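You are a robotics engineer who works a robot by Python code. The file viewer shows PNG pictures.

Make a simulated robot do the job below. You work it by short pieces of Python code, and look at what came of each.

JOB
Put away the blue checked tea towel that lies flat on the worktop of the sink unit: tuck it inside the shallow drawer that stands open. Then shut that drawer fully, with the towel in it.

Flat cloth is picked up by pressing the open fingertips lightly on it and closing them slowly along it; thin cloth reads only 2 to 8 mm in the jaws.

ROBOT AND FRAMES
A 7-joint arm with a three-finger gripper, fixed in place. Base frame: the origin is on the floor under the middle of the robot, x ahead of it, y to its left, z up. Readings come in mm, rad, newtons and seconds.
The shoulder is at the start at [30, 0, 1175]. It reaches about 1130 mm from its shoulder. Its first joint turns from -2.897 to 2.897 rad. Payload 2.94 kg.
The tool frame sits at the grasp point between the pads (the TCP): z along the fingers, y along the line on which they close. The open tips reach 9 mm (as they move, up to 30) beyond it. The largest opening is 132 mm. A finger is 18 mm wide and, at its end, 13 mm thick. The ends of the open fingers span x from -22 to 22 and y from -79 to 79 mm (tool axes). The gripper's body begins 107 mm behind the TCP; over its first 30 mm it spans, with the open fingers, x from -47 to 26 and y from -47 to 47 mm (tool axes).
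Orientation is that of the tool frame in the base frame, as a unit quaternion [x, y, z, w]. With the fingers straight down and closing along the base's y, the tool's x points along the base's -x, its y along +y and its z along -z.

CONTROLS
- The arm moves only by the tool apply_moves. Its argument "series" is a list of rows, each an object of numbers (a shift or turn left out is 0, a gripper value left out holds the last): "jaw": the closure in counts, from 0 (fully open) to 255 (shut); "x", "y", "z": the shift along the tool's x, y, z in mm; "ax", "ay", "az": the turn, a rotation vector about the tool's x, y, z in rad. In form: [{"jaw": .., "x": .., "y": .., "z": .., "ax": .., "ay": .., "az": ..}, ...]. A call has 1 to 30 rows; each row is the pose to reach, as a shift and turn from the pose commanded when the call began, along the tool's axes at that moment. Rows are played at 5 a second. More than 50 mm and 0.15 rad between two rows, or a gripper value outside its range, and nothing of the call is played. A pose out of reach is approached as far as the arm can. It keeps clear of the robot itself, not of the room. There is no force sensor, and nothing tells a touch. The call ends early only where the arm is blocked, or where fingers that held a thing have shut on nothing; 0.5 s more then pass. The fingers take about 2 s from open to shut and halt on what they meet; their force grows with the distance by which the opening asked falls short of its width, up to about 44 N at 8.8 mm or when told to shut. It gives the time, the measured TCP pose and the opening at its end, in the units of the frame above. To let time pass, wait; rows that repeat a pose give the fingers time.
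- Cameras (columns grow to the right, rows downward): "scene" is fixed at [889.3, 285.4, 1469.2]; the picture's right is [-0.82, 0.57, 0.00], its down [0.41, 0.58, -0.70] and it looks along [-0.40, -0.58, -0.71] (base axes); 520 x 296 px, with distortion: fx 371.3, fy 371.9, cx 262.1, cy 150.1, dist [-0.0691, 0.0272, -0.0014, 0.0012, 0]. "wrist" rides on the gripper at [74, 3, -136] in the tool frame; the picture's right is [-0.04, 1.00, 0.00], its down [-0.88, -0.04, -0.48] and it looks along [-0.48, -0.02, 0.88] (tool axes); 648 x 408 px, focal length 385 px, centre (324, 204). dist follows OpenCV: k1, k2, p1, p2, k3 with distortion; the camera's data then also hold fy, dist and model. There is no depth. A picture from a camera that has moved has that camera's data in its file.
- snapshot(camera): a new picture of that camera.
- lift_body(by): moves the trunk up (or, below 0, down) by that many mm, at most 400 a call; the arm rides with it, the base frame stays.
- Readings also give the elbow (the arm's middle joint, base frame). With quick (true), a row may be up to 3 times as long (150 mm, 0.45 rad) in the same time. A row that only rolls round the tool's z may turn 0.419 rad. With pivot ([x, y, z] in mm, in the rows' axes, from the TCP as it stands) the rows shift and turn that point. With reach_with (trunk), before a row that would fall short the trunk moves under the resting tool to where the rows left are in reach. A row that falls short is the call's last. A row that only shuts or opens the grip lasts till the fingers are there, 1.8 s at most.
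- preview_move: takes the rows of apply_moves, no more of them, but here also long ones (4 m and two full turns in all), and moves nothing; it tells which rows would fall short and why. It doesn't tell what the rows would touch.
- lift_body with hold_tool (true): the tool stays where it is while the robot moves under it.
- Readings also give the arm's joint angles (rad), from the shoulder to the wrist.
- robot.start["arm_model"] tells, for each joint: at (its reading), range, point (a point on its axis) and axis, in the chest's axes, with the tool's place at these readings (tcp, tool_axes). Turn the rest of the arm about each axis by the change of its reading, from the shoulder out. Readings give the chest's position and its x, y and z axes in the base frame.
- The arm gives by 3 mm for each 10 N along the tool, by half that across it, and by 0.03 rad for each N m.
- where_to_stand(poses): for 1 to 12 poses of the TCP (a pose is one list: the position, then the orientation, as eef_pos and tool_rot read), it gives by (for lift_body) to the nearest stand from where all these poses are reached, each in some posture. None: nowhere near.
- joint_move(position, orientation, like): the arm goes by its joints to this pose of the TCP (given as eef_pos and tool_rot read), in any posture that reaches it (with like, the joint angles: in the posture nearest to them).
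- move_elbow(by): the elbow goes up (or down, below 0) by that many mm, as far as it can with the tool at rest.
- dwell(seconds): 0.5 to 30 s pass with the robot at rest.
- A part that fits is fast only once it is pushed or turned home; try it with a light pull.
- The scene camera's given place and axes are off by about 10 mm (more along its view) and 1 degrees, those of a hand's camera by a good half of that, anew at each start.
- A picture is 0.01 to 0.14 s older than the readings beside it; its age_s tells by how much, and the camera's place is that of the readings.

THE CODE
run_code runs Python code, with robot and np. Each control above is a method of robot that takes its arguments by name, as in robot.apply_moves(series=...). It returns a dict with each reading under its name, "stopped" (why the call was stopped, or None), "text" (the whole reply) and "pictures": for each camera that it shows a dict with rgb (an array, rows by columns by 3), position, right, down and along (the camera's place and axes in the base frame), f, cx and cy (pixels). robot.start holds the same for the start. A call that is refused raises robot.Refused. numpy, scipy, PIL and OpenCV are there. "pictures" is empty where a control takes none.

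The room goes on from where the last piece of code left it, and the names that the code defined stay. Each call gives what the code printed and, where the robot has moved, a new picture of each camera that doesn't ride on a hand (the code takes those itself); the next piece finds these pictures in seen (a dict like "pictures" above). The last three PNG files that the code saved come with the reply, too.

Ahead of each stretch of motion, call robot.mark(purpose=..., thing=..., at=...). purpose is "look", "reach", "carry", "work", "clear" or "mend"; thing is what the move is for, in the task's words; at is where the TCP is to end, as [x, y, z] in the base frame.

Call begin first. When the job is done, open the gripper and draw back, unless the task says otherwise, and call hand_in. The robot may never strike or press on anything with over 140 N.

Request:
begin()

```text
The code runs in /workdir/runs/start0.
t: 0.0
eef_pos: [633.3, -178.7, 862.0]
tool_rot: [0.001, 1.0, 0.0, -0.001]
finger_gap: 131.9
joint angles: [0.29, 0.552, 0.531, 1.393, 0.002, 0.661, -0.291]
elbow: [349.2, -95.0, 1434.0]
trunk travel left (down, up): [-239.0, 301.0]
chest position: [4.7, -0.8, 1173.8]
chest axes: [[1.0, 0.0, -0.0054], [0.0, 1.0, 0.0006], [0.0054, -0.0006, 1.0]]
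at 0 s; pictures: scene
```

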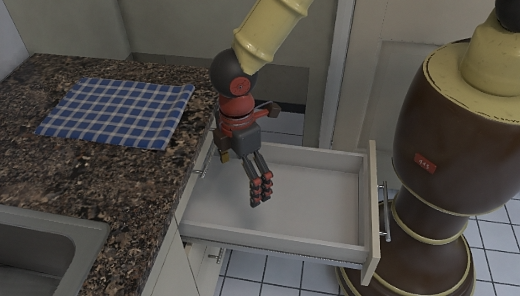

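```python
import cv2, json
from PIL import Image
print({k:v for k,v in robot.start.items() if k not in ('pictures',)})
s=robot.snapshot(camera='scene'); w=robot.snapshot(camera='wrist')
for r in (s,w):
    for k,p in r['pictures'].items():
        print(k,{a:b for a,b in p.items() if a!='rgb'})
S0=s['pictures']['scene']; W0=w['pictures']['wrist']
Image.fromarray(S0['rgb']).resize((1560,888),Image.LANCZOS).save('s0.png')
Image.fromarray(W0['rgb']).resize((1296,816),Image.LANCZOS).save('w0.png')
```

```text
{'stopped': None, 'text': 't: 0.0\neef_pos: [633.3, -178.7, 862.0]\ntool_rot: [0.001, 1.0, 0.0, -0.001]\nfinger_gap: 131.9\njoint angles: [0.29, 0.552, 0.531, 1.393, 0.002, 0.661, -0.291]\nelbow: [349.2, -95.0, 1434.0]\ntrunk travel left (down, up): [-239.0, 301.0]\nchest position: [4.7, -0.8, 1173.8]\nchest axes: [[1.0, 0.0, -0.0054], [0.0, 1.0, 0.0006], [0.0054, -0.0006, 1.0]]', 't': 0.0, 'eef_pos': [633.3, -178.7, 862.0], 'tool_rot': [0.001, 1.0, 0.0, -0.001], 'finger_gap': 131.9, 'joint angles': [0.29, 0.552, 0.531, 1.393, 0.002, 0.661, -0.291], 'elbow': [349.2, -95.0, 1434.0], 'trunk travel left (down, up)': [-239.0, 301.0], 'chest position': [4.7, -0.8, 1173.8], 'chest axes': [[1.0, 0.0, -0.0054], [0.0, 1.0, 0.0006], [0.0054, -0.0006, 1.0]], 'arm_model': {'at': [0.28972, 0.55187, 0.53093, 1.39295, 0.00192, 0.66165, -0.2913], 'range': [[-2.86234, 2.86234], [-1.46608, 2.05949], [-0.45379, 1.65806], [0.03491, 2.56563], [-2.86234, 2.86234], [-2.00713, 2.00713], [-3.00197, 3.00197]], 'point': [[24.6, 0.5, -176.8], [23.6, 0.6, 1.2], [134.9, -32.7, 192.2], [342.5, -94.7, 261.5], [452.5, -127.4, 183.9], [619.8, -177.0, -35.9], [620.5, -177.1, -105.9]], 'axis': [[0.0054, -0.0006, -1.0], [0.2857, 0.9583, 0.001], [0.2857, 0.9583, 0.001], [0.2857, 0.9583, 0.001], [0.5962, -0.1769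, -0.7831], [0.2871, 0.9579, 0.0022], [0.0098, -0.0006, -1.0]], 'slides': [False, False, False, False, False, False, False], 'tcp': [622.4, -177.2, -303.9], 'tool_axes': [[-1.0, -0.0001, -0.0098], [0.0, 1.0, -0.0006], [0.0098, -0.0006, -1.0]]}}
scene {'position': array([ 889.3,  285.4, 1469.2]), 'right': array([-0.8193,  0.5734,  0.    ]), 'down': array([ 0.4077,  0.5825, -0.7032]), 'along': array([-0.4032, -0.5761, -0.711 ]), 'f': 371.3, 'cx': 262.1, 'cy': 150.1, 'fy': 371.9, 'dist': array([-0.0691,  0.0272, -0.0014,  0.0012,  0.    ]), 'model': 'radial', 'age_s': 0.057}
wrist {'position': array([ 558.4, -175.4,  998.2]), 'right': array([4.410e-02, 9.991e-01, 4.000e-04]), 'down': array([ 0.8792, -0.039 ,  0.4749]), 'along': array([ 0.4743, -0.0206, -0.8801]), 'f': 384.6, 'cx': 324.0, 'cy': 204.0, 'age_s': 0.049}
at 0 s; pictures: s0.png, w0.png
```

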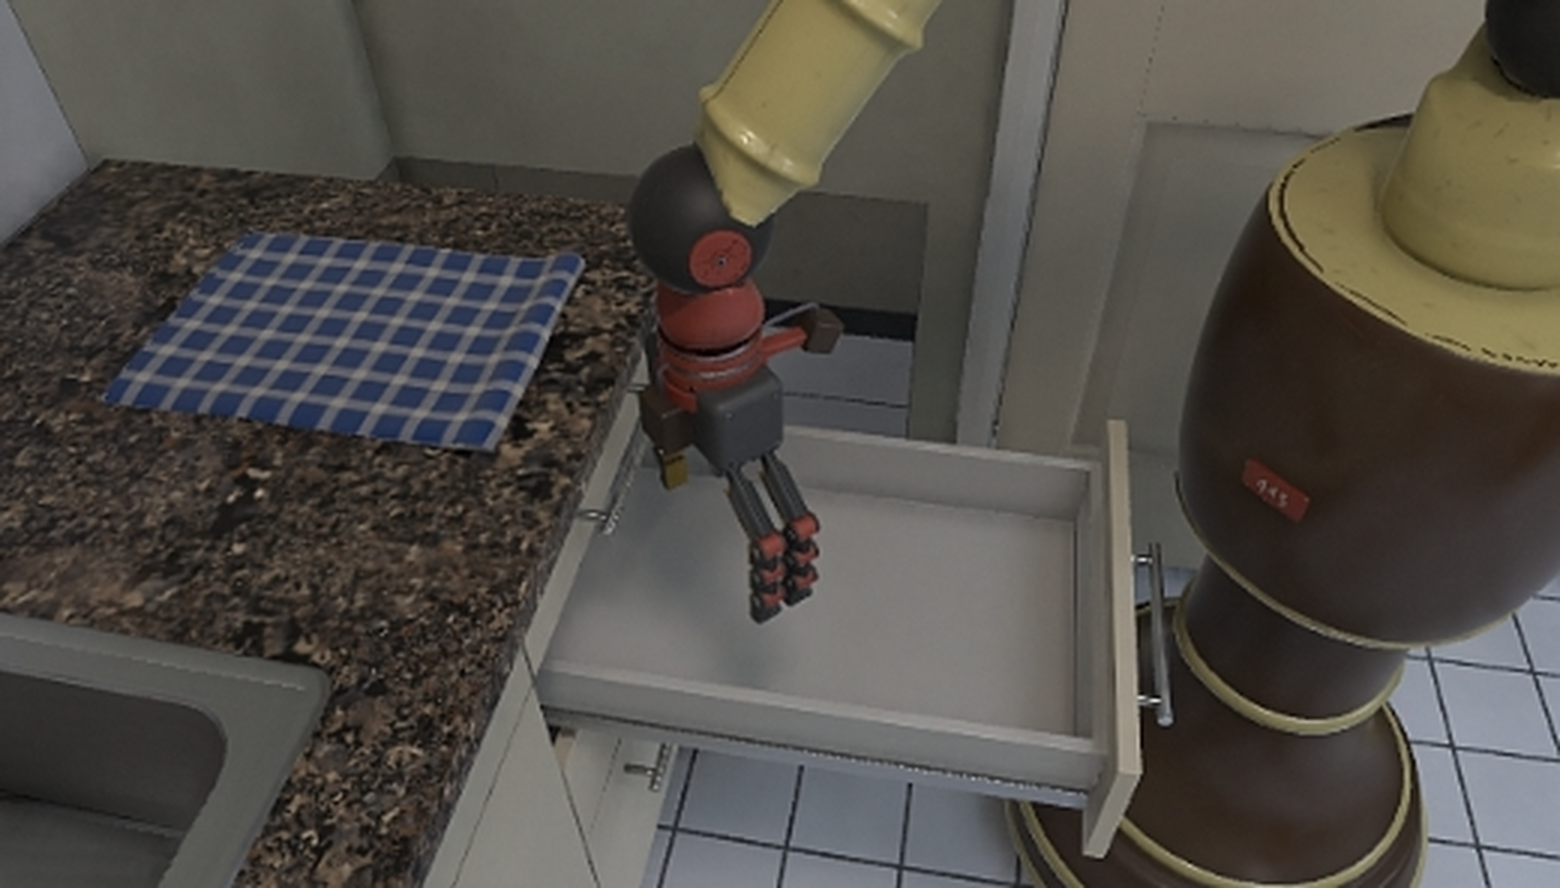

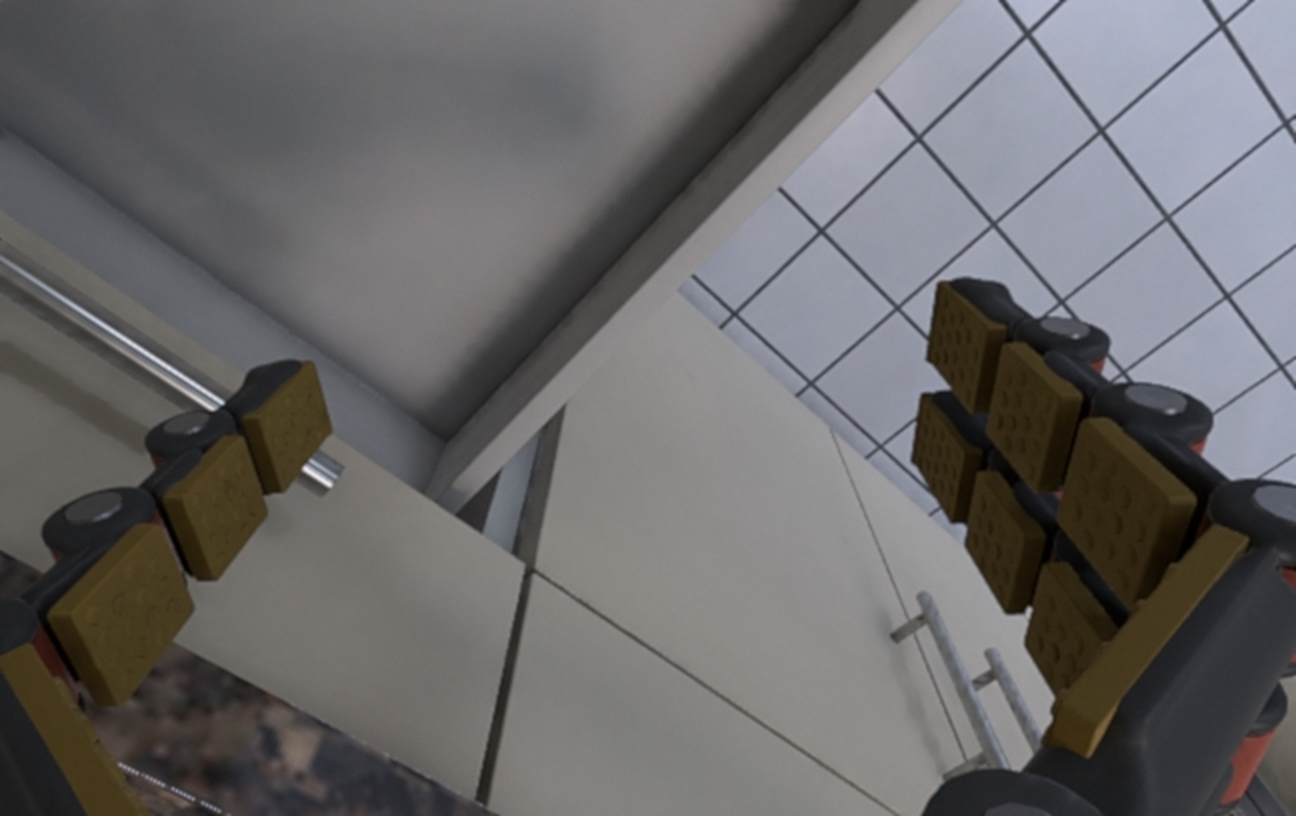

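```python
from scipy.spatial.transform import Rotation as Rot
def ray(p,u,v):
    if 'dist' in p:
        K=np.array([[p['f'],0,p['cx']],[0,p['fy'],p['cy']],[0,0,1]])
        x,y=cv2.undistortPoints(np.array([[[u,v]]],float),K,np.array(p['dist']))[0,0]
    else:
        x,y=(u-p['cx'])/p['f'],(v-p['cy'])/p['f']
    d=x*np.array(p['right'])+y*np.array(p['down'])+np.array(p['along'])
    return np.array(p['position'],float),d/np.linalg.norm(d)
def onz(p,u,v,z):
    o,d=ray(p,u,v); return o+d*(z-o[2])/d[2]
def proj(p,X):
    X=np.atleast_2d(X).astype(float)-p['position']
    c=np.stack([X@p['right'],X@p['down'],X@p['along']],1)
    K=np.array([[p['f'],0,p['cx']],[0,p.get('fy',p['f']),p['cy']],[0,0,1]])
    return cv2.projectPoints(c,np.zeros(3),np.zeros(3),K,np.array(p.get('dist',np.zeros(5))))[0][:,0]
def tri(*obs):
    A=np.zeros((3,3));b=np.zeros(3);rs=[]
    for p,u,v in obs:
        o,d=ray(p,u,v);M=np.eye(3)-np.outer(d,d);A+=M;b+=M@o;rs.append((o,M))
    X=np.linalg.solve(A,b)
    return X.round(1),[round(float(np.linalg.norm(M@(X-o))),1) for o,M in rs]
def crop(p,x0,y0,x1,y1,k,name,step=10,gain=1.0):
    im=p['rgb'][y0:y1,x0:x1]
    im=np.clip(im.astype(float)*gain,0,255).astype(np.uint8)
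    im=cv2.resize(im,None,fx=k,fy=k,interpolation=cv2.INTER_CUBIC)
    for x in range((x0//step+1)*step,x1,step):
        X=int((x-x0+.5)*k);cv2.line(im,(X,0),(X,8),(255,255,0),1);cv2.putText(im,str(x),(X-12,20),0,.38,(255,255,0),1)
        for y in range((y0//step+1)*step,y1,step):
            cv2.circle(im,(X,int((y-y0+.5)*k)),1,(0,255,0),-1)
    for y in range((y0//step+1)*step,y1,step):
        Y=int((y-y0+.5)*k);cv2.line(im,(0,Y),(8,Y),(255,255,0),1);cv2.putText(im,str(y),(10,Y+4),0,.38,(255,255,0),1)
    Image.fromarray(im).save(name)
crop(S0,150,110,280,296,6,'a.png',gain=1.4)
crop(S0,20,50,230,170,7,'b.png',gain=1.4)
crop(S0,300,125,420,296,6,'c.png',gain=1.4)
```

```text
at 0 s; pictures: a.png, b.png, c.png
```

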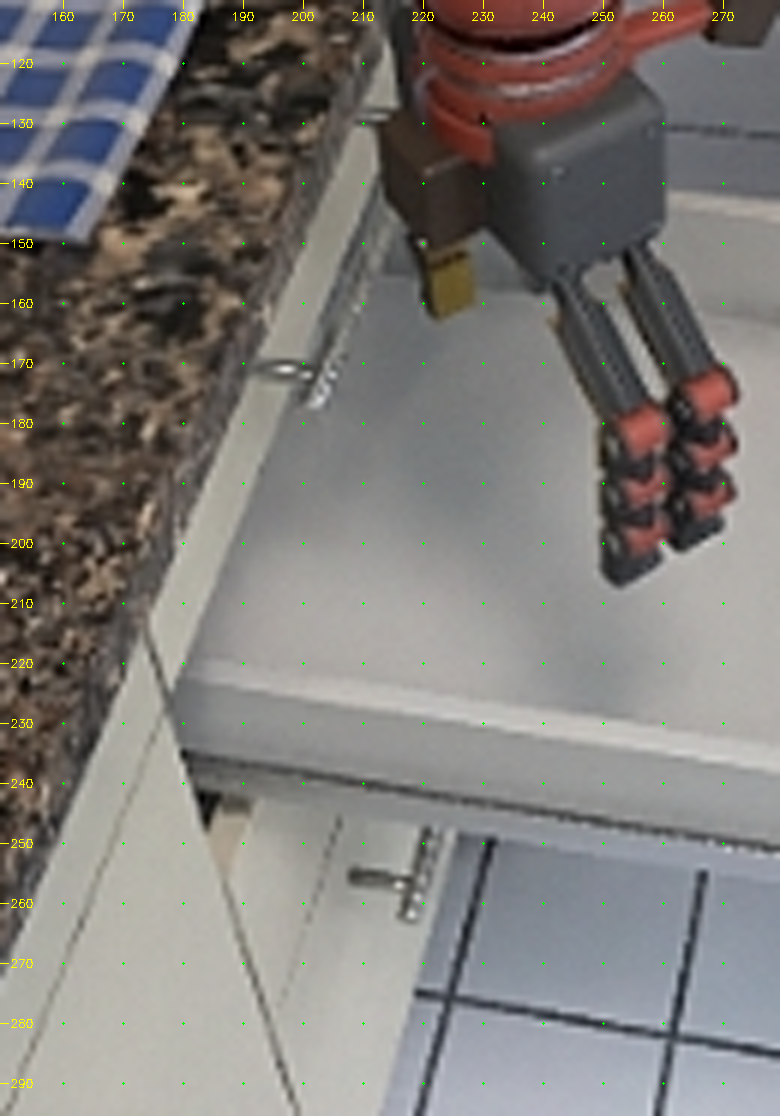

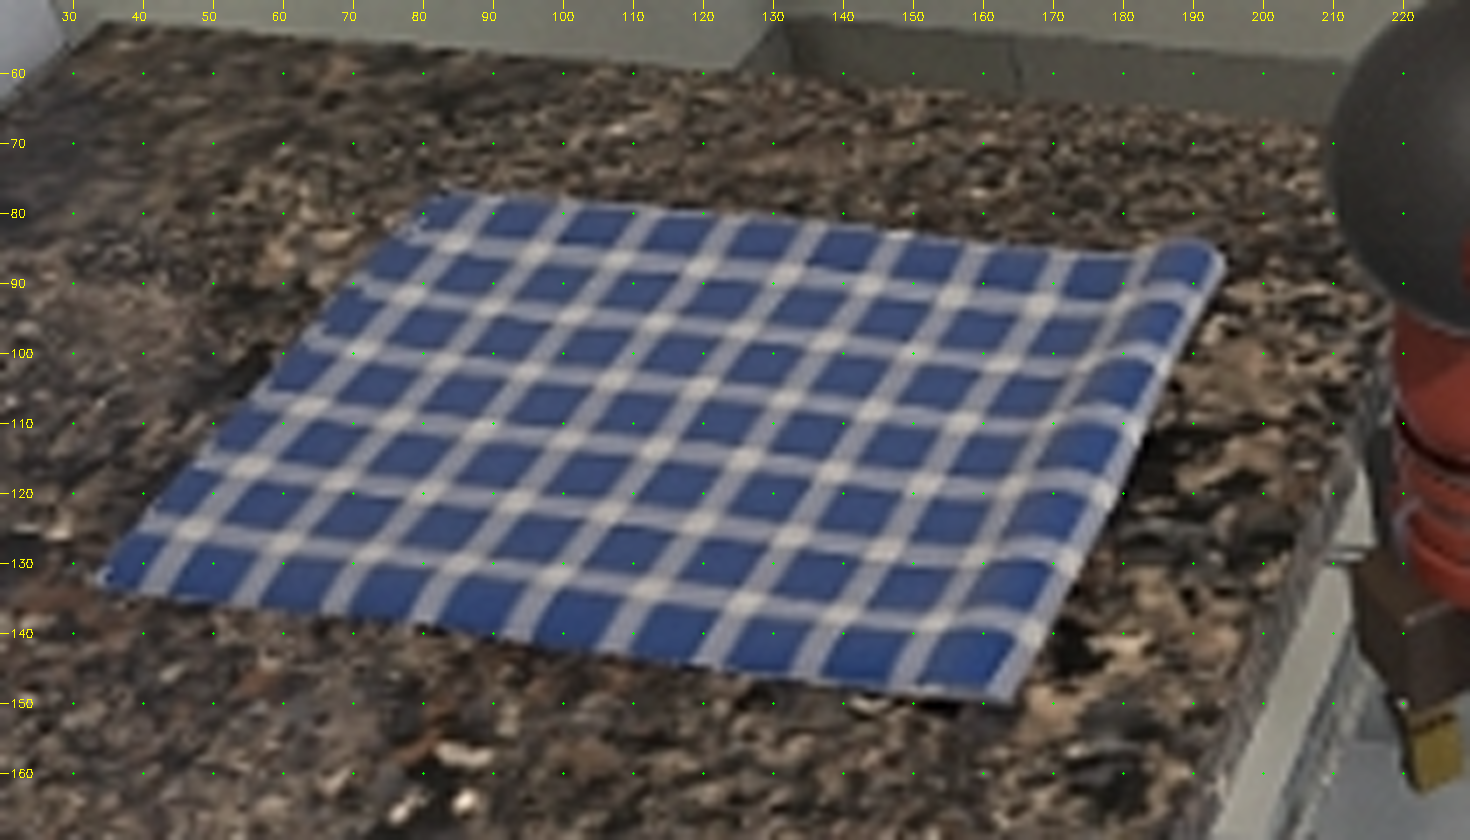

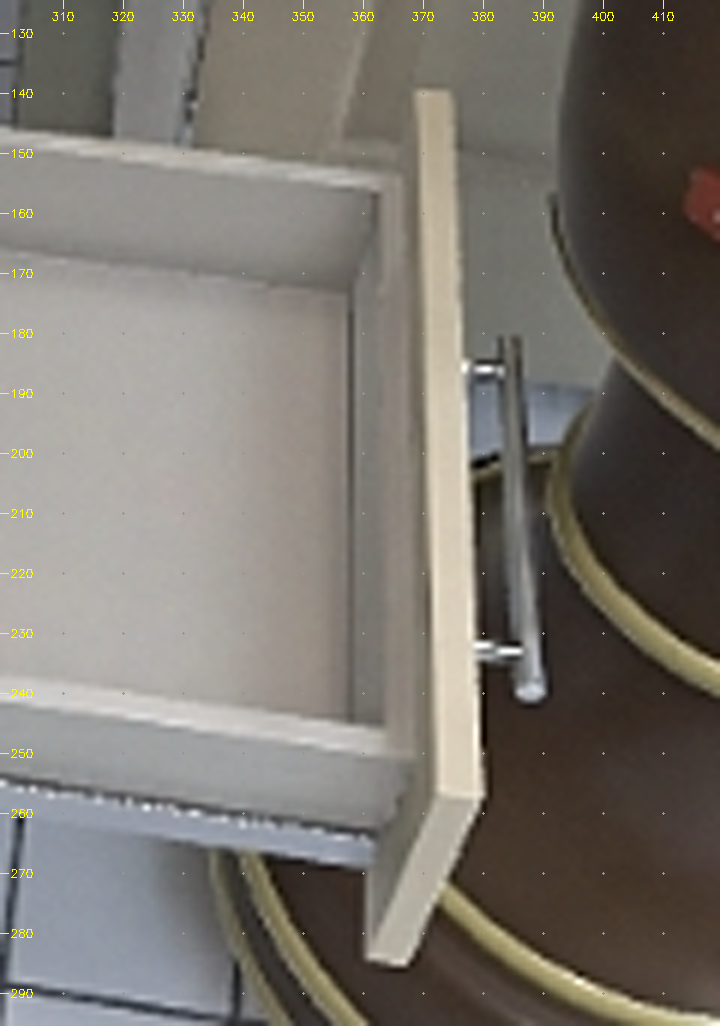

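```python
np.set_printoptions(suppress=True,precision=1)
print('handle end',tri((S0,202,176.5),(W0,167.5,239)))
print('front corner low',tri((S0,177.5,228),(W0,265,284)))
print('gap top',tri((S0,174,215),(W0,241,402)))
print('floor x',tri((S0,225,275.5),(W0,367,157)),tri((S0,225,275.5),(W0,405,191)))
print('tip proj',proj(S0,[[633.3,-178.7-72,853],[633.3+13,-178.7+72,853],[633.3-13,-178.7+72,853]]))
for z in (850,870,900,920):
    print(z,'towel',[onz(S0,u,v,z)[:2] for u,v in [(82,76.5),(194.5,87),(164,150),(33.5,133)]])
    print('  edge',[onz(S0,u,v,z)[:2] for u,v in [(209,120),(172,207),(150,257)]], [onz(W0,u,v,z)[:2] for u,v in [(0,276),(90,322),(241,402)]])
for u,v in [(225,275.5),(261.5,282.5),(232,250),(267,255)]: print(onz(S0,u,v,0))
for u,v in [(367,157),(405,191),(410,116),(459,69),(497,110),(449,152),(514,17),(551,65)]: print(onz(W0,u,v,0))
crop(W0,0,180,330,408,4,'a.png',step=20,gain=1.5)
```

```text
handle end (array([ 679.1, -269.3,  804.7]), [5.3, 5.3])
front corner low (array([ 780.1, -231.4,  723.9]), [8.7, 8.7])
gap top (array([ 786.1, -219.3,  822.8]), [25.9, 25.9])
floor x (array([ 722. , -128.5,  575.4]), [5.3, 5.3]) (array([734.5, -96.7, 643.5]), [4.6, 4.6])
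tip proj [[219.5 157.4]
 [249.6 201.7]
 [260.  195.9]]
850 towel [array([ 802.1, -776.5]), array([ 551.3, -531.7]), array([ 727.7, -349.2]), array([ 976.4, -596. ])]
  edge [array([ 587.4, -382.6]), array([ 783.4, -188. ]), array([ 866.6, -107.9])] [array([ 671.1, -338.2]), array([ 703.1, -304.6]), array([ 772.3, -235.1])]
870 towel [array([ 804.9, -742.2]), array([ 562.2, -505.3]), array([ 732.9, -328.7]), array([ 973.6, -567.6])]
  edge [array([ 597.2, -361. ]), array([ 786.8, -172.7]), array([867.3, -95.2])] [array([ 655.9, -316.2]), array([ 683.6, -287.2]), array([ 743.4, -227.1])]
900 towel [array([ 809.2, -690.7]), array([ 578.6, -465.7]), array([ 740.7, -298. ]), array([ 969.4, -524.9])]
  edge [array([ 611.8, -328.6]), array([ 791.9, -149.8]), array([868.4, -76.2])] [array([ 633.1, -283.3]), array([ 654.3, -261. ]), array([ 700.1, -215. ])]
920 towel [array([ 812. , -656.4]), array([ 589.5, -439.3]), array([ 745.9, -277.5]), array([ 966.6, -496.4])]
  edge [array([ 621.6, -307. ]), array([ 795.4, -134.5]), array([869.2, -63.5])] [array([ 617.8, -261.3]), array([ 634.7, -243.6]), array([ 671.3, -206.9])]
[ 608.7 -388.     0. ]
[ 500.4 -275.     0. ]
[ 520.8 -473.4    0. ]
[ 408.1 -365.     0. ]
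[954.  -73.4   0. ]
[1064.    37.5    0. ]
[844.1  38.4   0. ]
[731.2 152.5   0. ]
[838.3 263.9   0. ]
[949.3 151.7   0. ]
[620.  266.7   0. ]
[731.7 378.2   0. ]
at 0 s; pictures: a.png
```

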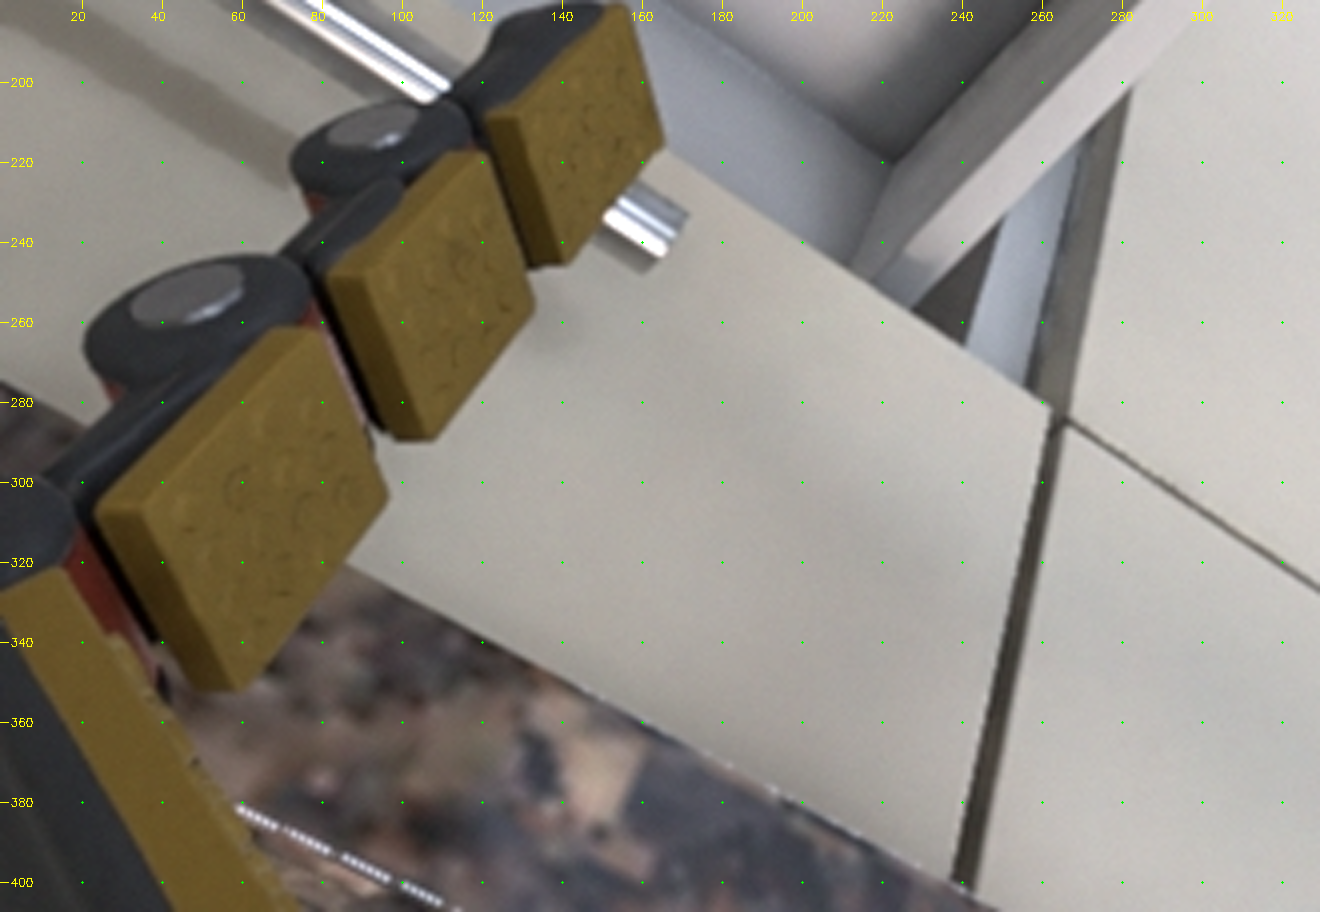

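```python
from scipy.optimize import least_squares
def adj(p,d):
    q=dict(p);R=Rot.from_rotvec(d[3:6]).as_matrix()
    q['position']=np.array(p['position'])+d[:3]
    for k in('right','down','along'): q[k]=R@np.array(p[k])
    return q
def U(a,b,z,th=np.pi/4):
    return np.array([a*np.cos(th)+b*np.sin(th),a*np.sin(th)-b*np.cos(th),z])
def AB(X,th=np.pi/4):
    return np.array([X[0]*np.cos(th)+X[1]*np.sin(th),X[0]*np.sin(th)-X[1]*np.cos(th),X[2]])
def lined(p,P,Q,u,v):
    o,d=ray(p,u,v);n=np.cross(P-o,Q-o);n/=np.linalg.norm(n);return n@d*p['f']
names=['th','ta','tb','ts','ha','hb','hz','ga','fb','fz','wb','wz','wz2','dz','da1','da2','fl']
x0=np.r_[np.zeros(12),np.pi/4,623,726,157,290,670,805,388,715,724,690,900,865,690,345,360,630]
def res(x):
    S=adj(S0,x[:6]);W=adj(W0,x[6:12]);g=dict(zip(names,x[12:]));th=g['th']
    u=lambda a,b,z:U(a,b,z,th)
    r=list(x[:3]/8)+list(x[3:6]/0.012)+list(x[6:9]/4)+list(x[9:12]/0.007)
    for (i,j,px) in [(0,0,(367,157)),(1,0,(405,191)),(0,-1,(410,116)),(0,-2,(459,69)),(1,-2,(497,110)),(1,-1,(449,152)),(0,-3,(514,17)),(1,-3,(551,65))]:
        r+=list(proj(W,u(g['ta']+i*g['ts'],g['tb']+j*g['ts'],0))[0]-px)
    for (i,j,px) in [(-3,0,(225,275.5)),(-3,-1,(261.5,282.5))]:
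        r+=list(proj(S,u(g['ta']+i*g['ts'],g['tb']+j*g['ts'],0))[0]-px)
    H=u(g['ha'],g['hb'],g['hz']);r+=list(proj(S,H)[0]-(202,176.5))+list(proj(W,H)[0]-(167,240))
    C=u(g['ga'],g['fb'],g['fz']);r+=list(proj(S,C)[0]-(177.5,228))+list(proj(W,C)[0]-(264.5,283.5))
    for px in [(174,215),(187,256),(199,295)]: r.append(lined(S,C,C+[0,0,100],*px))
    r.append(lined(W,C,C+[0,0,100],240,400))
    for px in [(151,294)]: r.append(lined(S,C,C+u(100,0,0),*px))
    for px in [(330,327),(447,406)]: r.append(lined(W,C,C+u(100,0,0),*px))
    E=u(0,g['wb'],g['wz'])
    for px in [(60,381.5),(112,407)]: r.append(lined(W,E,E+u(100,0,0),*px))
    for px in [(208,120),(188,168),(170,211)]: r.append(lined(S,E,E+u(100,0,0),*px)/1.5)
    E=u(0,g['wb'],g['wz2'])
    for px in [(0,275),(90,322),(241,402)]: r.append(lined(W,E,E+u(100,0,0),*px))
    for px in [(211,121),(191,171),(173.5,214),(150,269)]: r.append(lined(S,E,E+u(100,0,0),*px))
    E=u(g['da1'],0,g['dz'])
    for px in [(218,250),(283,180),(460,0)]: r.append(lined(W,E,E+u(0,100,0),*px))
    for px in [(181,219),(279,233.5),(363,245.5)]: r.append(lined(S,E,E+u(0,100,0),*px))
    E=u(g['da2'],0,g['dz'])
    for px in [(228,257),(303,180),(481,0)]: r.append(lined(W,E,E+u(0,100,0),*px))
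    for px in [(181,223),(279,237.5),(363,250)]: r.append(lined(S,E,E+u(0,100,0),*px))
    E=u(g['da1'],0,g['fl'])
    for px in [(223,220),(429,0)]: r.append(lined(W,E,E+u(0,100,0),*px))
    for P,px in [([633.3,-178.7-66,853],(225.5,161.5)),([633.3+13,-178.7+75,853],(255.5,205)),([633.3-13,-178.7+75,853],(266,199))]:
        r+=list((proj(S,P)[0]-px)/2)
    return np.array(r)
o=least_squares(res,x0,x_scale=np.r_[[10]*3,[.01]*3,[10]*3,[.01]*3,.01,[10]*16])
sd=np.sqrt(np.diag(np.linalg.inv(o.jac.T@o.jac)))
print(o.cost,o.x[:3],np.degrees(o.x[3:6]),o.x[6:9],np.degrees(o.x[9:12]));print(o.fun)
for n,v,s_ in zip(names,o.x[12:],sd[12:]):print(n,round(v,3),round(s_,3))
S=adj(S0,o.x[:6]);g=dict(zip(names,o.x[12:]));th=g['th'];dS=o.x[:6].copy()
print('towel',[AB(onz(S,u,v,g['wz']),th) for u,v in [(82,76.5),(194.5,87),(164,150),(33.5,133)]])
print('drawer inner top',[AB(onz(S,u,v,g['dz']),th) for u,v in [(363,156),(363.5,245.5),(300,148.5)]])
print('floor',[AB(onz(S,u,v,g['fl']),th) for u,v in [(358,173.5),(358,244),(300,166)]])
print('front top',[AB(onz(S,u,v,g['fz']),th) for u,v in [(369,139.5),(375,139.5),(380,257),(372.5,256.5)]])
print('back floor',AB(onz(adj(W0,o.x[6:12]),223,220,g['fl']),th))
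```

```text
10.813338554762533 [ 3.6 -3.8  1.9] [-0.5 -0.3 -0.1] [-0.4  1.4 -1. ] [-0.  -0.3  0.2]
[ 0.5 -0.5  0.2 -0.7 -0.5 -0.1 -0.1  0.4 -0.2 -0.1 -0.6  0.4  0.3 -0.5
  0.4  0.2  0.7 -1.1  0.1 -0.5 -0.2  1.6 -0.3  1.5 -0.4 -0.7 -0.5 -0.2
 -0.1  0.4  0.4 -0.4  0.6  0.7 -0.2  0.1 -0.3 -1.2  0.  -0.5  0.5  0.5
  0.   0.4  0.1 -0.1 -0.1 -0.3  0.5 -0.4 -0.8 -1.   0.4 -0.2 -0.4  0.8
  0.1 -0.1  0.8 -0.4  1.3 -0.9 -0.2  0.   0.  -0.6  0.2  0.3 -0.1  0.3
 -0.1  0.4 -0.3 -0.   0.   0.   0.1 -0.1  0.1]
th 0.783 0.006
ta 628.084 6.704
tb 724.988 5.378
ts 158.37 0.978
ha 291.392 4.878
hb 676.277 4.255
hz 804.775 4.919
ga 388.213 4.6
fb 720.7 3.878
fz 727.448 4.431
wb 681.054 4.017
wz 900.71 3.956
wz2 872.682 4.278
dz 693.858 4.527
da1 343.879 4.655
da2 355.621 4.608
fl 610.267 7.568
towel [array([  71.7, 1081.2,  900.7]), array([ 71.8, 751.8, 900.7]), array([308. , 747.2, 900.7]), array([ 306.7, 1076.2,  900.7])]
drawer inner top [array([ 45.4, 279.4, 693.9]), array([343.6, 281.4, 693.9]), array([ 44.8, 463.7, 693.9])]
floor [array([ 39.4, 279.4, 610.3]), array([288.9, 279.6, 610.3]), array([ 37.7, 459.1, 610.3])]
front top [array([  8.7, 267.7, 727.4]), array([  5.8, 250.4, 727.4]), array([388.1, 251.9, 727.4]), array([389.5, 268.3, 727.4])]
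back floor [343.4 768.  610.3]
at 0 s; pictures: none, as the robot has not moved
```

```python
TH=0.784
def u(a,b,z): return U(a,b,z,TH)
def ab(X): return AB(X,TH)
ea,eb,ez=u(1,0,0),u(0,1,0),u(0,0,1)
Rg=Rot.from_matrix(np.stack([-ea,-eb,-ez],1))
def tilt(deg,R=Rg):  # + : fingers point toward the cabinet
    return Rot.from_rotvec(np.cross(-ez,eb)*np.radians(deg))*R
cmd={'p':np.array(robot.start['eef_pos']),'R':Rot.from_quat(robot.start['tool_rot'])}
def mkrows(poses):
    rows=[]
    for P in poses:
        p,R=P[0],P[1]
        d=cmd['R'].inv().apply(p-cmd['p']);rv=(cmd['R'].inv()*R).as_rotvec()
        r=dict(x=d[0],y=d[1],z=d[2],ax=rv[0],ay=rv[1],az=rv[2])
        if len(P)>2 and P[2] is not None: r['jaw']=P[2]
        rows.append({k:float(v) for k,v in r.items()})
    return rows
def go(poses):
    r=robot.apply_moves(series=mkrows(poses))
    cmd['p'],cmd['R']=np.array(poses[-1][0]),poses[-1][1]
    print(r['text']);print('stopped',r['stopped'],'| abz',ab(r['eef_pos']),'cmd',ab(cmd['p']),'rot err',np.degrees((Rot.from_quat(r['tool_rot'])*cmd['R'].inv()).as_rotvec()))
    return r
route=[(u(300,590,980),Rg),(u(190,785,1010),Rg),(u(190,785,928),Rg),(u(190,785,1230),Rg),(u(194,620,1230),Rg),(u(194,620,950),Rg),(u(194,345,655),Rg),(u(194,345,790),Rg),(u(198,170,790),Rg),(u(198,170,670),Rg),(u(198,400,670),tilt(20)),(u(198,650,670),tilt(45))]
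print(robot.preview_move(series=mkrows(route))['text'])
print(robot.where_to_stand(poses=[list(map(float,np.r_[p,R.as_quat()])) for p,R in route])['text'])
for z in (640,655,670):print(z,[ab(onz(S,*px,z)) for px in [(384.5,181),(388,239.5),(377,186),(379,233)]])
for z in (570,580,590):print(z,[ab(onz(S,*px,z)) for px in [(367.5,285.5),(360.5,284.5)]])
```

```text
every row is in reach
by: 100.0
640 [array([ 83.5, 207.9, 640. ]), array([282. , 208.9, 640. ]), array([106.2, 230.5, 640. ]), array([265.9, 231.1, 640. ])]
655 [array([ 97., 212., 655.]), array([291.9, 212.9, 655. ]), array([119.3, 234.1, 655. ]), array([276.1, 234.7, 655. ])]
670 [array([110.5, 216. , 670. ]), array([301.8, 216.9, 670. ]), array([132.4, 237.7, 670. ]), array([286.3, 238.3, 670. ])]
570 [array([380.7, 248.7, 570. ]), array([380.8, 266.3, 570. ])]
580 [array([385.7, 250.7, 580. ]), array([385.8, 268.1, 580. ])]
590 [array([390.7, 252.8, 590. ]), array([390.8, 269.9, 590. ])]
at 0 s; pictures: scene
```

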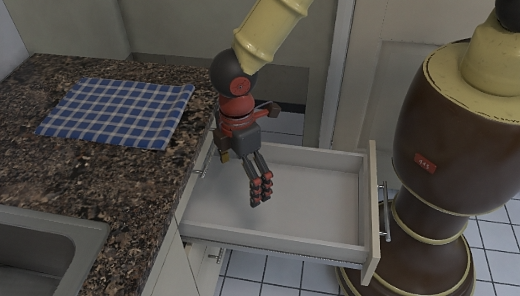

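```python
from scipy.interpolate import BSpline
from scipy.spatial.transform import Slerp
def curve(ctrl,n,ease=0.25):
    ctrl=np.array(ctrl,float);k=min(2,len(ctrl)-1)
    t=np.r_[[0]*k,np.linspace(0,1,len(ctrl)-k+1),[1]*k]
    P=BSpline(t,ctrl,k)(np.linspace(0,1,1000))
    L=np.r_[0,np.cumsum(np.linalg.norm(np.diff(P[:,:3],axis=0),axis=1))]
    tt=(np.arange(n)+.5)/n;v=np.minimum(1,np.minimum(tt,1-tt)/ease+0.15) if ease else np.ones(n)
    s=np.cumsum(v)/v.sum()
    return np.stack([np.interp(s*L[-1],L,P[:,i]) for i in range(P.shape[1])],1),np.clip(s,0,1)
p0=ab(cmd['p'])
P,s=curve([p0,[p0[0]-15,p0[1],985],[230,700,1020],[190,790,1000]],12)
sl=Slerp([0,1],Rot.concatenate([cmd['R'],Rg]))
poses=[(u(*p),sl(t),round(110*t)) for p,t in zip(P,s)]
print(P)
robot.mark(purpose='reach',thing='blue checked tea towel',at=[float(v) for v in u(190,790,928)])
r=go(poses)
W1=robot.snapshot(camera='wrist')['pictures']['wrist'];S1=robot.snapshot(camera='scene')['pictures']['scene'];r1=r
Image.fromarray(W1['rgb']).resize((1296,816),Image.LANCZOS).save('w.png')
```

```text
[[ 320.8  573.9  873.1]
 [ 317.4  575.1  895.7]
 [ 310.4  580.   929.3]
 [ 300.3  590.7  961.2]
 [ 286.3  609.5  987.4]
 [ 269.1  636.1 1002.3]
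 [ 251.5  666.  1008.4]
 [ 234.7  696.9 1010.6]
 [ 218.8  728.3 1009.6]
 [ 203.9  759.4 1005.8]
 [ 194.5  780.  1002.1]
 [ 190.   790.  1000. ]]
t: 2.9
eef_pos: [693.0, -423.7, 1000.6]
tool_rot: [-0.383, 0.924, 0.001, 0.001]
finger_gap: 75.2
joint angles: [0.571, 0.838, 0.227, 0.902, 0.002, 1.169, -1.356]
elbow: [349.9, -206.6, 1398.1]
joints allow a turn about the tool's z of: [4.363, -1.571]
trunk travel left (down, up): [-239.0, 301.0]
chest position: [6.3, -2.5, 1173.4]
chest axes: [[1.0, 0.0, -0.0059], [0.0, 1.0, 0.0026], [0.0059, -0.0026, 1.0]]
stopped None | abz [ 191.5  789.4 1000.6] cmd [ 190.  790. 1000.] rot err [ 0.1 -0.1  0.1]
at 3 s; pictures: scene, w.png
```

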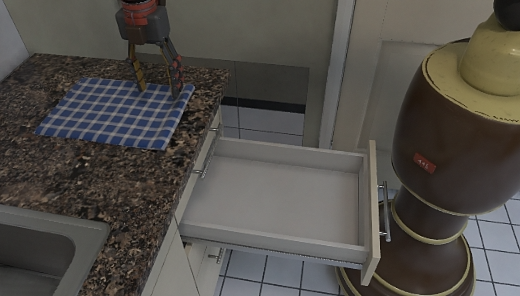

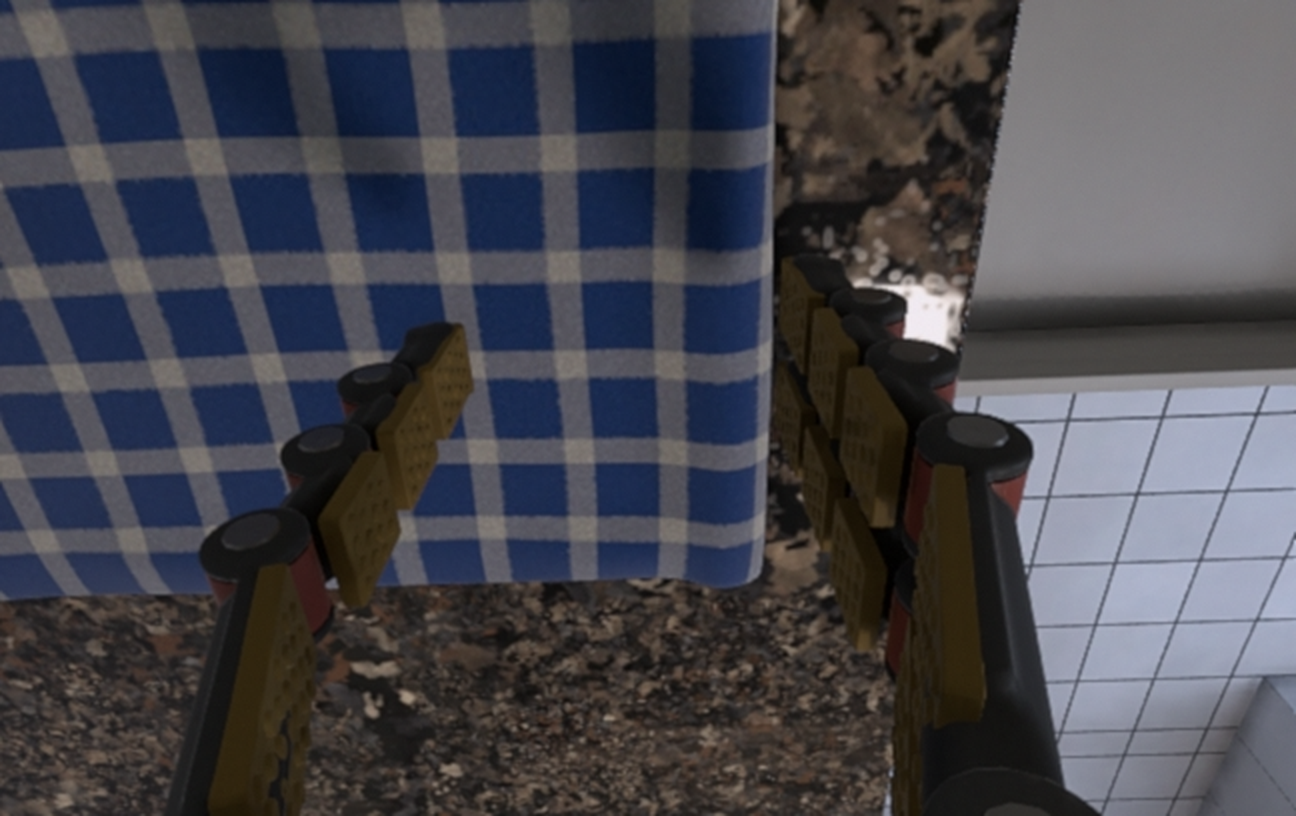

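```python
def totool(W,r):
    R=Rot.from_quat(r['tool_rot']).inv();q=dict(W)
    q['position']=R.apply(W['position']-np.array(r['eef_pos']))
    for k in('right','down','along'):q[k]=R.apply(W[k])
    return q
def ony(p,u_,v,y):
    o,d=ray(p,u_,v);return o+d*(y-o[1])/d[1]
T0=totool(W0,robot.start);T1=totool(W1,r1)
print(T0['position'],T1['position'])
print([ony(T0,*px,-66) for px in [(156.5,181),(166,215.5)]],[ony(T0,*px,66) for px in [(469,141),(463,178),(460,197),(455.5,228)]])
print([ony(T1,*px,-37.6) for px in [(231.5,162),(236,195)]],[ony(T1,*px,37.6) for px in [(391,129),(390,164)]])
crop(W1,150,140,270,260,8,'a.png',gain=2)
crop(W1,370,110,490,250,8,'b.png',gain=2)
crop(S1,90,40,230,170,8,'c.png',gain=1.5)
for px in [(279,78),(219.5,78.5),(161,79),(102.5,79.5),(282.5,132.5),(226,133),(171,134.5),(285.5,180.5),(288,224),(291,263.5),(244.5,264.5),(336,76),(335,132),(387,75),(383,200),(379,290),(508,10),(480,170)]:
    print(px,ab(onz(W1,*px,903)))
for px in [(139,119),(143.5,109),(147,102),(132,127),(125.5,135.5),(111.5,133.5)]:print(px,ab(onz(S,*px,903)))
```

```text
[  75.2    3.1 -136. ] [  73.5    4.5 -137. ]
[array([ 13.3, -66. ,   2.7]), array([ -2.6, -66. ,   2.7])] [array([14.9, 66. , 29.6]), array([-3.7, 66. , 30.4]), array([-14.1,  66. ,  30.8]), array([-32. ,  66. ,  30.9])]
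[array([ 12.9, -37.6,  17.3]), array([ -2.1, -37.6,  15.6])] [array([10.8, 37.6, 60.6]), array([-8.5, 37.6, 59.2])]
(279, 78) [159.  812.6 903. ]
(219.5, 78.5) [157.8 847.6 903. ]
(161, 79) [156.6 882.  903. ]
(102.5, 79.5) [155.5 916.5 903. ]
(282.5, 132.5) [192.1 813.6 903. ]
(226, 133) [190.9 849.2 903. ]
(171, 134.5) [190.4 883.9 903. ]
(285.5, 180.5) [225.3 814.7 903. ]
(288, 224) [259.4 815.9 903. ]
(291, 263.5) [294.3 816.6 903. ]
(244.5, 264.5) [293.7 851.8 903. ]
(336, 76) [159.2 779.1 903. ]
(335, 132) [193.1 780.6 903. ]
(387, 75) [159.9 749.2 903. ]
(383, 200) [242.9 748.8 903. ]
(379, 290) [323.2 749.4 903. ]
(508, 10) [128.4 684.5 903. ]
(480, 170) [223.1 685.4 903. ]
(139, 119) [219.9 843.7 903. ]
(143.5, 109) [182.3 848.1 903. ]
(147, 102) [154.4 850.5 903. ]
(132, 127) [249.8 848.4 903. ]
(125.5, 135.5) [279.8 851.1 903. ]
(111.5, 133.5) [278.8 886.7 903. ]
at 3 s; pictures: a.png, b.png, c.png
```

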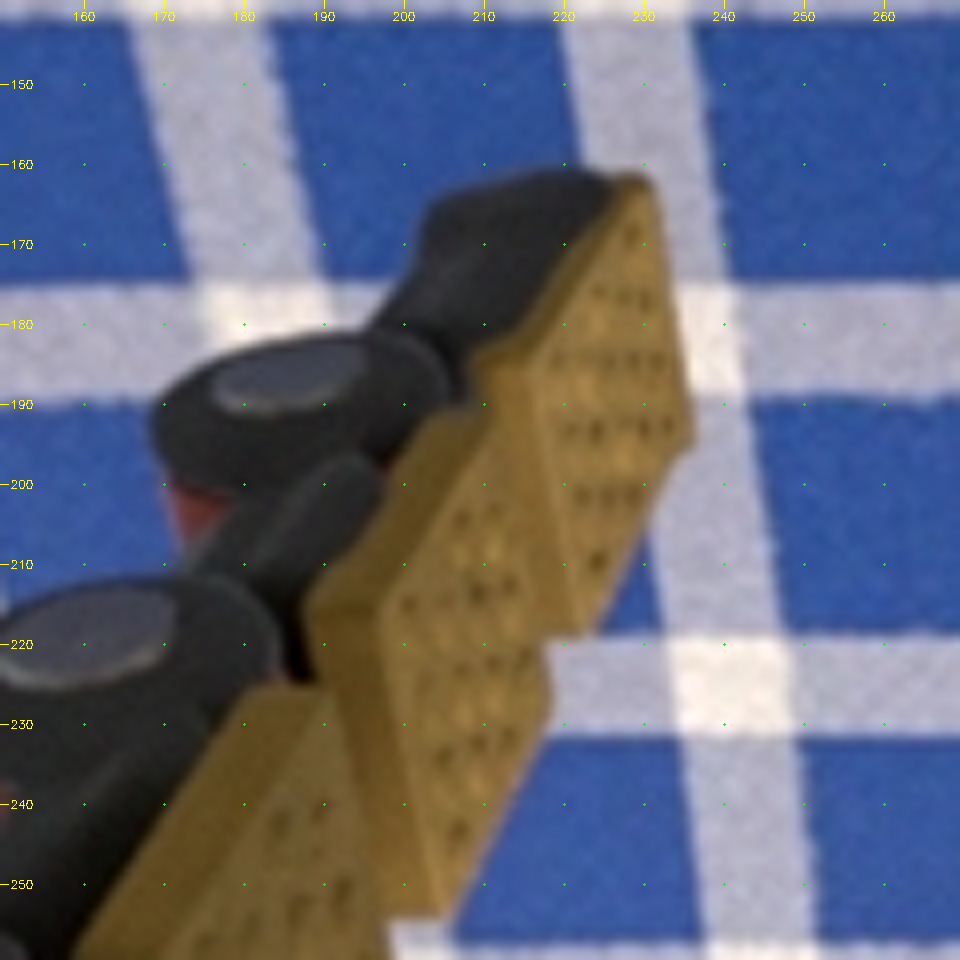

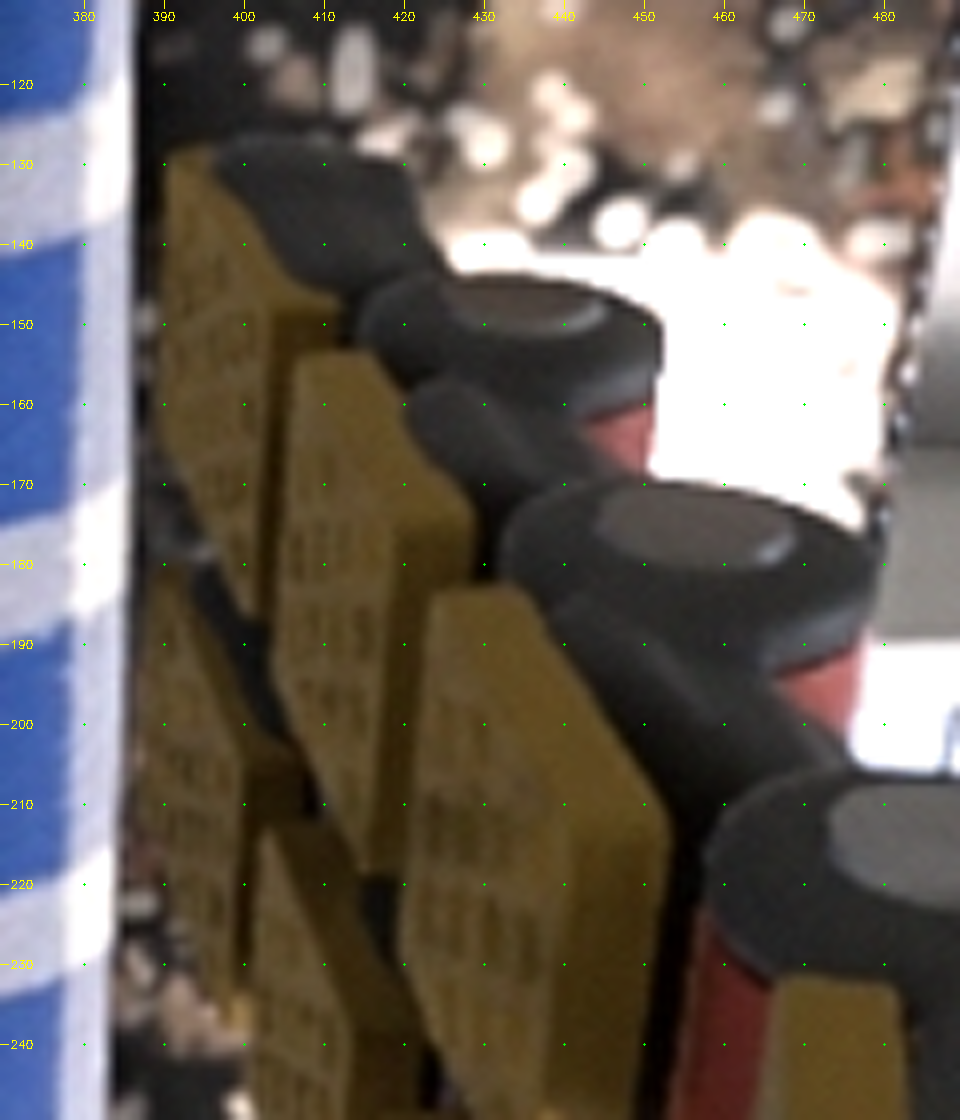

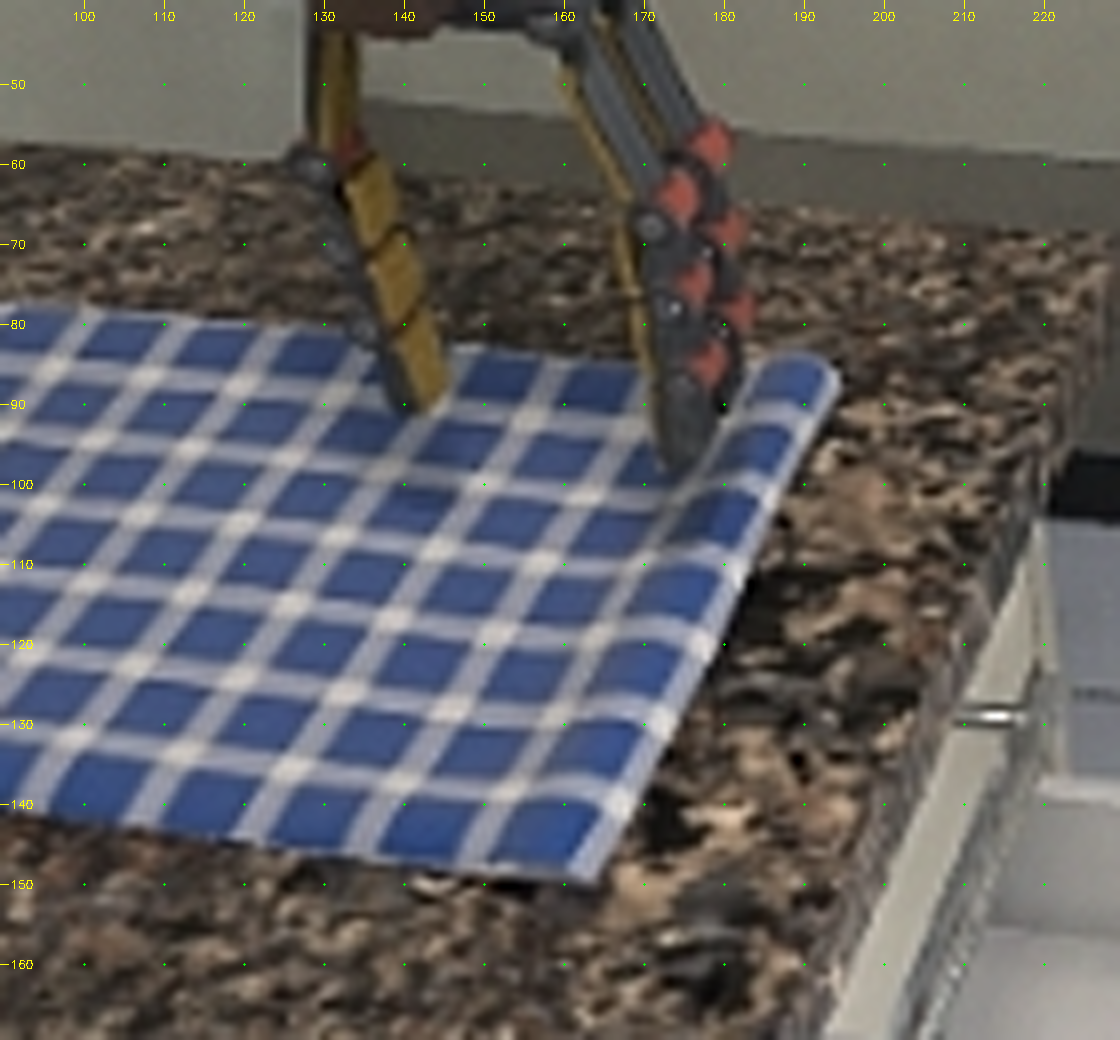

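```python
def peak(p,u_,v,sig,rad):
    im=cv2.GaussianBlur(p['rgb'][:,:,0].astype(np.float32),(0,0),sig)
    x0_,y0_=int(round(u_)),int(round(v))
    if x0_-rad-1<0 or y0_-rad-1<0 or x0_+rad+2>im.shape[1] or y0_+rad+2>im.shape[0]: return None
    sub=im[y0_-rad:y0_+rad+1,x0_-rad:x0_+rad+1];j,i=np.unravel_index(sub.argmax(),sub.shape)
    if i in(0,2*rad) or j in (0,2*rad): return None
    x,y=x0_-rad+i,y0_-rad+j
    dx=.5*(im[y,x-1]-im[y,x+1])/(im[y,x-1]-2*im[y,x]+im[y,x+1]);dy=.5*(im[y-1,x]-im[y+1,x])/(im[y-1,x]-2*im[y,x]+im[y+1,x])
    return (x+dx,y+dy)
# grid: i along a (0 = nearest the sink, decreasing), j along b (0 at b~815)
obsS=[];obsW1=[]
for i in range(0,-6,-1):
    for j in range(0,8):
        px=proj(S,u(280+i*34.,815+j*34.6,903))[0];q=peak(S0,*px,1.3,3)
        if q:obsS.append((i,j,q))
        px=proj(W1,u(294+i*34.-j*0.8,816.6+i*1+j*34.8,903))[0];q=peak(W1,*px,6,8)
        if q and not (90<q[0]<250 and q[1]>150 and not(i==0 and j==1)):obsW1.append((i,j,q))
def show(p,obs,k,name):
    im=cv2.resize(p['rgb'],None,fx=k,fy=k,interpolation=cv2.INTER_CUBIC)
    for i,j,q in obs:
        c=(int((q[0]+.5)*k),int((q[1]+.5)*k));cv2.circle(im,c,2,(255,0,0),-1);cv2.putText(im,f'{-i}{j}',c,0,.35,(255,255,0),1)
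    Image.fromarray(im).save(name)
show(S0,obsS,3,'a.png');show(W1,obsW1,2,'b.png')
crop(W1,470,140,648,408,5,'c.png',gain=1.3)
```

```text
at 3 s; pictures: a.png, b.png, c.png
```

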